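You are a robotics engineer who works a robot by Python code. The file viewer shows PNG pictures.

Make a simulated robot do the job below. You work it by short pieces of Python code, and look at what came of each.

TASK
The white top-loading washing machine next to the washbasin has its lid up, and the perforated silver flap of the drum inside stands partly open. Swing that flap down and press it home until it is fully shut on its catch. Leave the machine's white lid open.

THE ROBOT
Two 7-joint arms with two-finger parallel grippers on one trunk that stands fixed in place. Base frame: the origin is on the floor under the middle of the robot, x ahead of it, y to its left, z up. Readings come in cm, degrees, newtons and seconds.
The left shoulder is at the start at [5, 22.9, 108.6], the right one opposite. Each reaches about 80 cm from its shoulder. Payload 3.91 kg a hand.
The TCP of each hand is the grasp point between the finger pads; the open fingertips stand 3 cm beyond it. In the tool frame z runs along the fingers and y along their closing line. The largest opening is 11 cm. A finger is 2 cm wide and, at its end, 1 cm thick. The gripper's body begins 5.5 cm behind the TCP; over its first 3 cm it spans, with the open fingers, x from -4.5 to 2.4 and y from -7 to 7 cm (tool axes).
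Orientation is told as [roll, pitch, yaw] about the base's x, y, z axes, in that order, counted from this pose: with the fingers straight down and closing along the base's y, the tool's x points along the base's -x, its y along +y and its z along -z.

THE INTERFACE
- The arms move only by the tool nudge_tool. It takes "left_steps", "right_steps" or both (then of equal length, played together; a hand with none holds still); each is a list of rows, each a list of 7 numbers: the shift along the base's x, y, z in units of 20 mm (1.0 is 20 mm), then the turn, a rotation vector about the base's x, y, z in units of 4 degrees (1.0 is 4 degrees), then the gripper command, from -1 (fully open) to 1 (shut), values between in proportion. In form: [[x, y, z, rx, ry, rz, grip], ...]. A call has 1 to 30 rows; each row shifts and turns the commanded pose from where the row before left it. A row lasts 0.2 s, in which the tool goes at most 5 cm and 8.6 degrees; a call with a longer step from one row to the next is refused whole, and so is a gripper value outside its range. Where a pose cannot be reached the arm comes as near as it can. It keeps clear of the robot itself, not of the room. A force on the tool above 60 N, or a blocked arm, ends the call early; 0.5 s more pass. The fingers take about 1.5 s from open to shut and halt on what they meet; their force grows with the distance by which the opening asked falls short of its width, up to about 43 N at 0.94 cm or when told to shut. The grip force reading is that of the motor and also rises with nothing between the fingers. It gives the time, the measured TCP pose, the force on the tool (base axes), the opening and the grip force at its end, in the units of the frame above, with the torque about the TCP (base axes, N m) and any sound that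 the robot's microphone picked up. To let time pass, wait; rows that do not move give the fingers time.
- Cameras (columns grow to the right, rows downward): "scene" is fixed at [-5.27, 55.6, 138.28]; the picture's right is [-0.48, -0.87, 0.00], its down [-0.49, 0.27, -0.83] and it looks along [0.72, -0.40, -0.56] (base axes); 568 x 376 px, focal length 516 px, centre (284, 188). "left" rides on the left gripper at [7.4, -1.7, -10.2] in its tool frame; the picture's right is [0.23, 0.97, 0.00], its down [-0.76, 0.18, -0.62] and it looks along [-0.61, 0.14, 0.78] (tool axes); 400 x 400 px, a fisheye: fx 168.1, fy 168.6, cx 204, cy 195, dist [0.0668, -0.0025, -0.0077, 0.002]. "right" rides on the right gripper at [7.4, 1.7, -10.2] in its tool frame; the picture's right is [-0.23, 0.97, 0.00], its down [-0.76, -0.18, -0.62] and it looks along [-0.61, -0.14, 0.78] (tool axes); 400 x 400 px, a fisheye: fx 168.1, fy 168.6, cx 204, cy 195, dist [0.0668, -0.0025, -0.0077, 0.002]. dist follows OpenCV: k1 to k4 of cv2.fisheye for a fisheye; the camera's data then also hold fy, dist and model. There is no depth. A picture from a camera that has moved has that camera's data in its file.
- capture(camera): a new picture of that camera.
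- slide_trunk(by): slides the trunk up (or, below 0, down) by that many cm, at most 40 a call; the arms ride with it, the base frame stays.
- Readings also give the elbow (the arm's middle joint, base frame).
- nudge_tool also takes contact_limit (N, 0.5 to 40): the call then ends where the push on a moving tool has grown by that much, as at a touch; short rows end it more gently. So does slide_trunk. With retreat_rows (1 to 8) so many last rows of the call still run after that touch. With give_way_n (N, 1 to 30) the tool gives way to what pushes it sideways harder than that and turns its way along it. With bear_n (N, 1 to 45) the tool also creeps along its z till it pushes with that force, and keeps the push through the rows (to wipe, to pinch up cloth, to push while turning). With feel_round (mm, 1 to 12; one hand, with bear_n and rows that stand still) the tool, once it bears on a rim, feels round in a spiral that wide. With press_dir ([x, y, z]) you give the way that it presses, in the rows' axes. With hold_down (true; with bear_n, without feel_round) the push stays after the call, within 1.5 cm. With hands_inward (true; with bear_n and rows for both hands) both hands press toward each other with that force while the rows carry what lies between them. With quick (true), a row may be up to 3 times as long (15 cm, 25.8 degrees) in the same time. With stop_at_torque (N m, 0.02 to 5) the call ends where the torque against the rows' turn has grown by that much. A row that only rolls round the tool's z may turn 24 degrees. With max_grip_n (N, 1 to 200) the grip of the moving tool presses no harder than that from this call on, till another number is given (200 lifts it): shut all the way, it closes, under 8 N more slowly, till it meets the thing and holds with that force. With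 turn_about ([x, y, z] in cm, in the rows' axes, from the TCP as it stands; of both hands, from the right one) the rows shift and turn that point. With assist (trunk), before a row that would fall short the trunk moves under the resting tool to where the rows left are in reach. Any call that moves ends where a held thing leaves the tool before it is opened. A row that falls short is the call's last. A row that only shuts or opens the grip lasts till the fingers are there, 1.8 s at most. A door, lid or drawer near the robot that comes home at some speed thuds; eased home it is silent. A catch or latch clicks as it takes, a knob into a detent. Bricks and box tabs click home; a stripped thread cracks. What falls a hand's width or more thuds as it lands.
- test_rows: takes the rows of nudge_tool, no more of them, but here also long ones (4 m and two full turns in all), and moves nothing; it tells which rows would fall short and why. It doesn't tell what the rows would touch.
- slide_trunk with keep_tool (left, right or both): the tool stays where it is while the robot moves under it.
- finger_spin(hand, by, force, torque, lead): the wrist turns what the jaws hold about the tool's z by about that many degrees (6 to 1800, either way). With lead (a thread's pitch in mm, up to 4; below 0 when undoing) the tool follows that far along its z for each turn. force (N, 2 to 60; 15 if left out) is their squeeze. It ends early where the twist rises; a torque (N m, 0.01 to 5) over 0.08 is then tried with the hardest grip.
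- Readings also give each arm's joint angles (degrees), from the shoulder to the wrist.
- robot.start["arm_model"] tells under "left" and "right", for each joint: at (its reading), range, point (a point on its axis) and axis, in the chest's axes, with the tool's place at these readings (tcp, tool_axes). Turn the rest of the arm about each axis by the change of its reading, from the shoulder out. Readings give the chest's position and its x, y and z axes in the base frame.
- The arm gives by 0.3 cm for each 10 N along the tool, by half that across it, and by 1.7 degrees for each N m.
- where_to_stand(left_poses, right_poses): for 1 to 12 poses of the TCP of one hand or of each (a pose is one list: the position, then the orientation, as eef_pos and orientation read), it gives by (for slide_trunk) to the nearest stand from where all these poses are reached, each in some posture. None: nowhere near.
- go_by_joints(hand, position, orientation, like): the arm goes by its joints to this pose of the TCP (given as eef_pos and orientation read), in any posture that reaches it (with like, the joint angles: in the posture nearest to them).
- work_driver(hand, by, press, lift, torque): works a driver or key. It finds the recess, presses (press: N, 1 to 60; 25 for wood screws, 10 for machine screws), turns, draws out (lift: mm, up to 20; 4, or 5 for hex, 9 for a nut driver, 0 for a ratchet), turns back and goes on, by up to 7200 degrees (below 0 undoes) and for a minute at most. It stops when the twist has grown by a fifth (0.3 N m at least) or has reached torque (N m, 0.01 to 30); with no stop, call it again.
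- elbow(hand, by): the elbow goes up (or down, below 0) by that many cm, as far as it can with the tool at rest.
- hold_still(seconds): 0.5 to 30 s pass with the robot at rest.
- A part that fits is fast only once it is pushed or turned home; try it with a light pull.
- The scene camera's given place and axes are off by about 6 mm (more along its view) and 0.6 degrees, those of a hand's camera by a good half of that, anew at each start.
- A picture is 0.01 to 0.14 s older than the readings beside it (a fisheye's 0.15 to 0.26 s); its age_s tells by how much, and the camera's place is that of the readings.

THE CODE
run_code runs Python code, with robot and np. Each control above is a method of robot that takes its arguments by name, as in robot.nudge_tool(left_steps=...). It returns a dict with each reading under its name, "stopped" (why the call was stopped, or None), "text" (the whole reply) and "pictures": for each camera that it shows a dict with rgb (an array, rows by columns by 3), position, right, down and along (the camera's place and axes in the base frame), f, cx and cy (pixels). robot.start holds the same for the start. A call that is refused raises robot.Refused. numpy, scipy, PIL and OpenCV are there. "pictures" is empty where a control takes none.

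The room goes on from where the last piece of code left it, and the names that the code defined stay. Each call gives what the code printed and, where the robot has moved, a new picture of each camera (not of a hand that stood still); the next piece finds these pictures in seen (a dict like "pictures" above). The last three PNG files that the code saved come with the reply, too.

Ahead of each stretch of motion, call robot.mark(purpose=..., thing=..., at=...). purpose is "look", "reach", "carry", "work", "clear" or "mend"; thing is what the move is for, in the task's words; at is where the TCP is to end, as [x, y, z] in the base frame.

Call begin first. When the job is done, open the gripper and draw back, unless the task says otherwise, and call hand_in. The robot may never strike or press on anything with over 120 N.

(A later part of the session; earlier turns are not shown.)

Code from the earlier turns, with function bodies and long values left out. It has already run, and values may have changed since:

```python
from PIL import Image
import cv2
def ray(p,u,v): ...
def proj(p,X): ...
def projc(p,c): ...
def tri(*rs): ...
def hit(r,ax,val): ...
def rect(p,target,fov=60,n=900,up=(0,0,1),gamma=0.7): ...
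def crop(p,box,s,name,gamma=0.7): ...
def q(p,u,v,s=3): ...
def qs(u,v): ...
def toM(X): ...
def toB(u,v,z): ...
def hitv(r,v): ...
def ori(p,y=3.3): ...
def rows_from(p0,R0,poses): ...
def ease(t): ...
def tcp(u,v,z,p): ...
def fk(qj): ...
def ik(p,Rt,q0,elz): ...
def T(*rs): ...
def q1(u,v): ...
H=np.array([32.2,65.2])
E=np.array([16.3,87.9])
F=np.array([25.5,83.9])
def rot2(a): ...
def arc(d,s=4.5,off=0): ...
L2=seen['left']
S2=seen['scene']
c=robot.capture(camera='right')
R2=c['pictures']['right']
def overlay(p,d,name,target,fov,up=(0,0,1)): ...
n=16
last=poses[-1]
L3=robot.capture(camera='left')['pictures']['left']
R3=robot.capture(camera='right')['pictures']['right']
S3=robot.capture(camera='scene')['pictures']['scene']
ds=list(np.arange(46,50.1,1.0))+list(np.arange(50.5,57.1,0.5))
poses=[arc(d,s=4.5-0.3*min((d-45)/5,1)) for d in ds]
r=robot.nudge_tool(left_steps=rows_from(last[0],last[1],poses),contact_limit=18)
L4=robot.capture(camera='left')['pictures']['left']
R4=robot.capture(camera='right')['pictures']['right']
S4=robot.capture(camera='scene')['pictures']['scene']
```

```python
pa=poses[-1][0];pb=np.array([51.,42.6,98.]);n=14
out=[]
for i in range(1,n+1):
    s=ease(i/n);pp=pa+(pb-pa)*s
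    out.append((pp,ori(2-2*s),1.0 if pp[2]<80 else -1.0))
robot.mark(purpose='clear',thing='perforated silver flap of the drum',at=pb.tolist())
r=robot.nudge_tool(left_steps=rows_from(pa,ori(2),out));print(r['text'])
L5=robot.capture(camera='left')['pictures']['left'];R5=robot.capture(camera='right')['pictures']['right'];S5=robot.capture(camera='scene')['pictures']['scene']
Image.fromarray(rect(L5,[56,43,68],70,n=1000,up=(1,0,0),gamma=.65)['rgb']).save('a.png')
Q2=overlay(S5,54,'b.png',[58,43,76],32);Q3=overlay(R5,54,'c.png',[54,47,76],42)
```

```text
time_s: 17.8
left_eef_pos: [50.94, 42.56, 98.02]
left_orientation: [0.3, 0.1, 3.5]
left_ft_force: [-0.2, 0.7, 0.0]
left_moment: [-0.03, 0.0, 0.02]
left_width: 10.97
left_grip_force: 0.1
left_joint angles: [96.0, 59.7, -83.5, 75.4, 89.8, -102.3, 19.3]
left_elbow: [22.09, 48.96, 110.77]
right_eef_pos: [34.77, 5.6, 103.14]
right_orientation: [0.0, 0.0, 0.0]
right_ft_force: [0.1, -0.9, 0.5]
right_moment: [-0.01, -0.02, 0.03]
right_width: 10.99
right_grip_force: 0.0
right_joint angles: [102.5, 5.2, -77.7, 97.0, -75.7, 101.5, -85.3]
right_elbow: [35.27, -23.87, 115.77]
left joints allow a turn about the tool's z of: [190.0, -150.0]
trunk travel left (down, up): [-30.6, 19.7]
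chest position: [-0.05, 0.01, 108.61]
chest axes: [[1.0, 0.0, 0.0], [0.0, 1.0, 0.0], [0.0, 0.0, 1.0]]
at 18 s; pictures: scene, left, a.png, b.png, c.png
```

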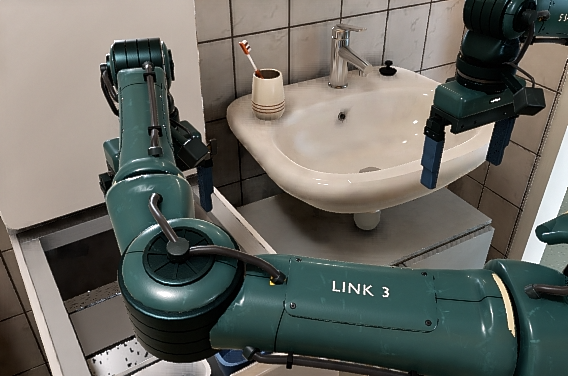

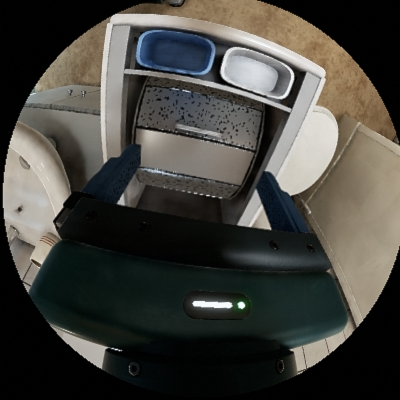

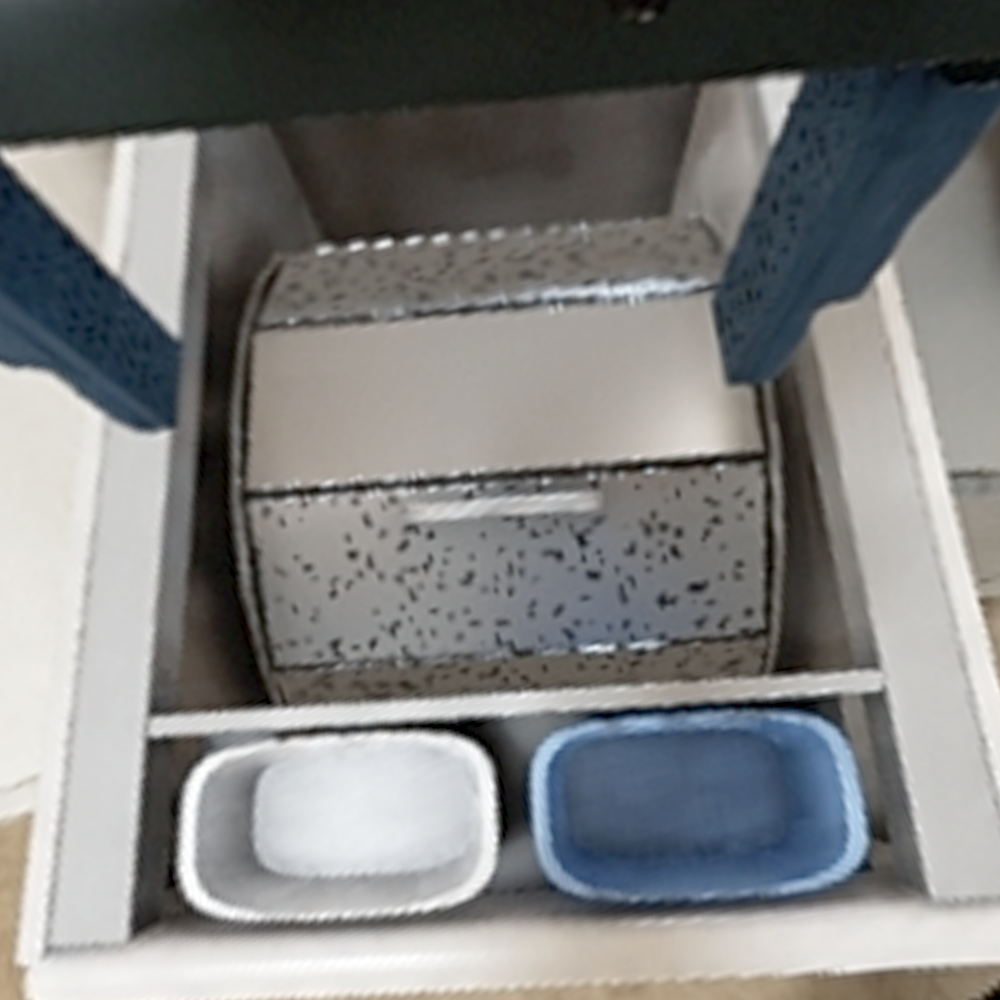

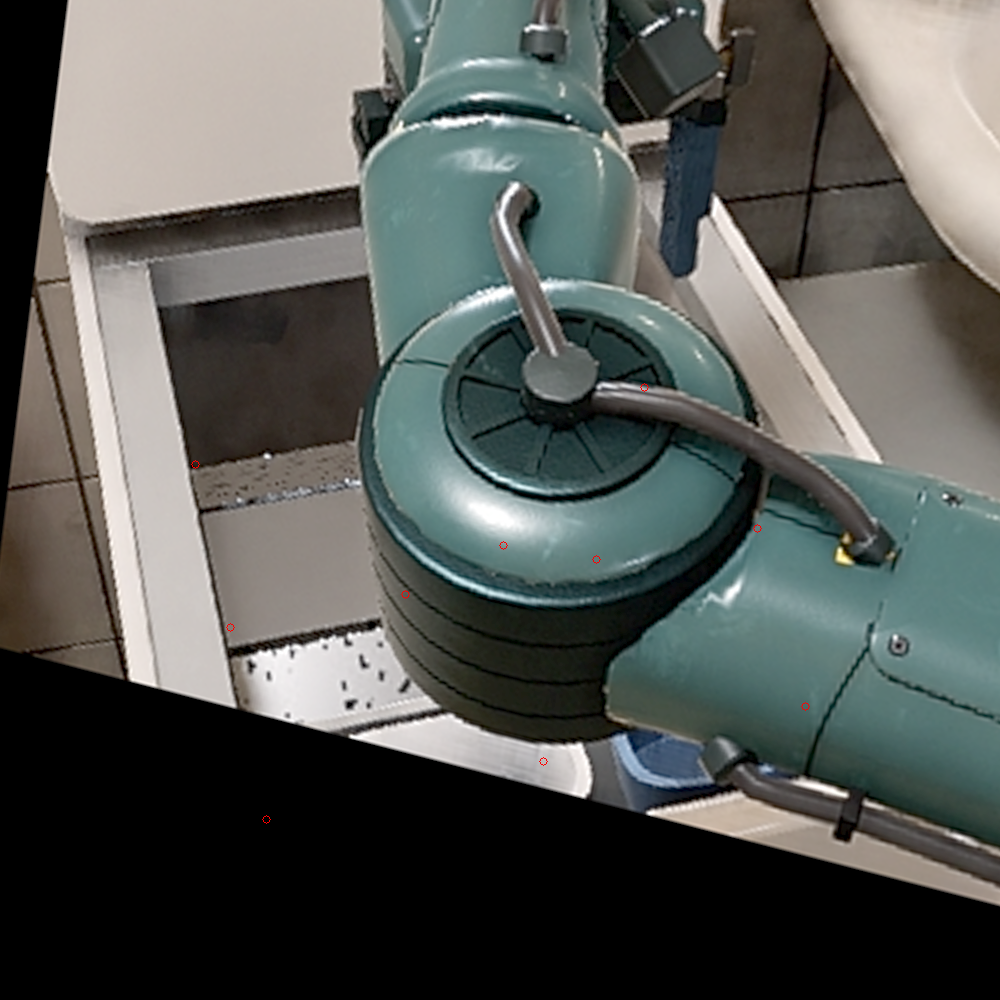

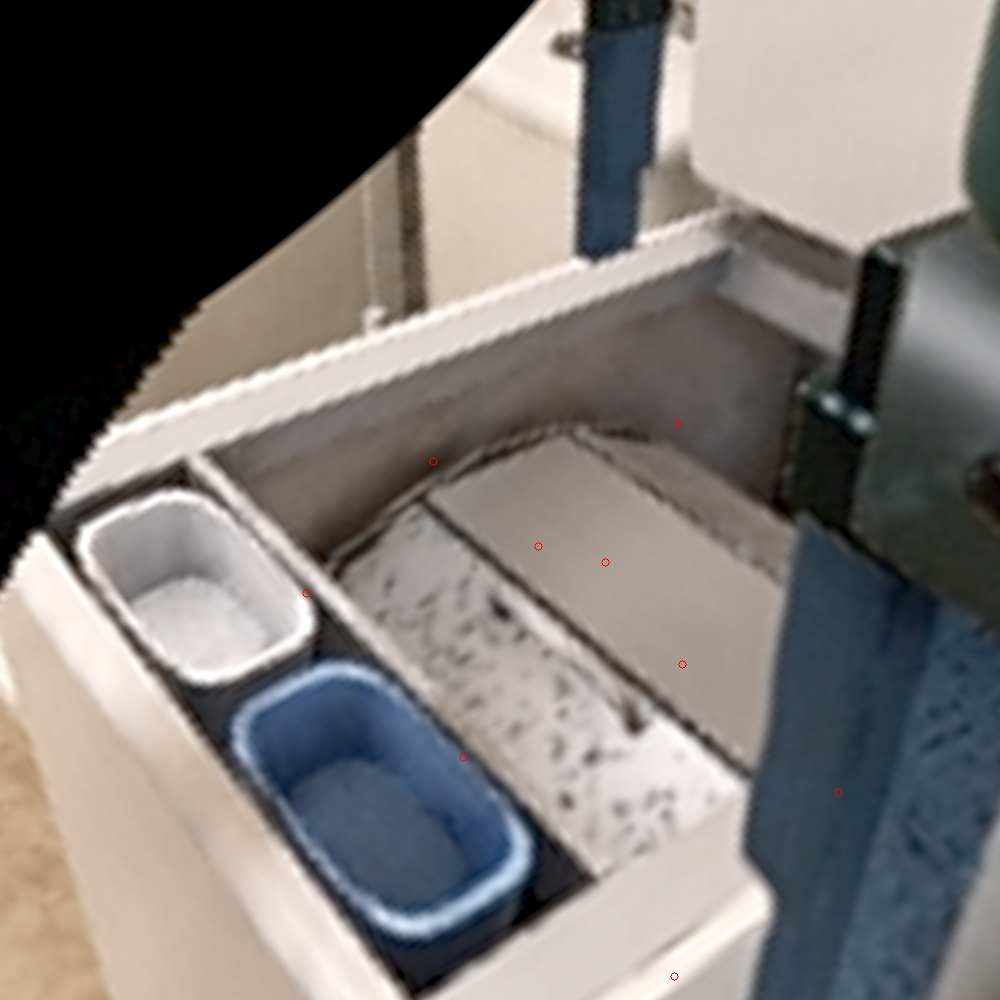

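Request:
hand_in()

```text
Handed in.
```

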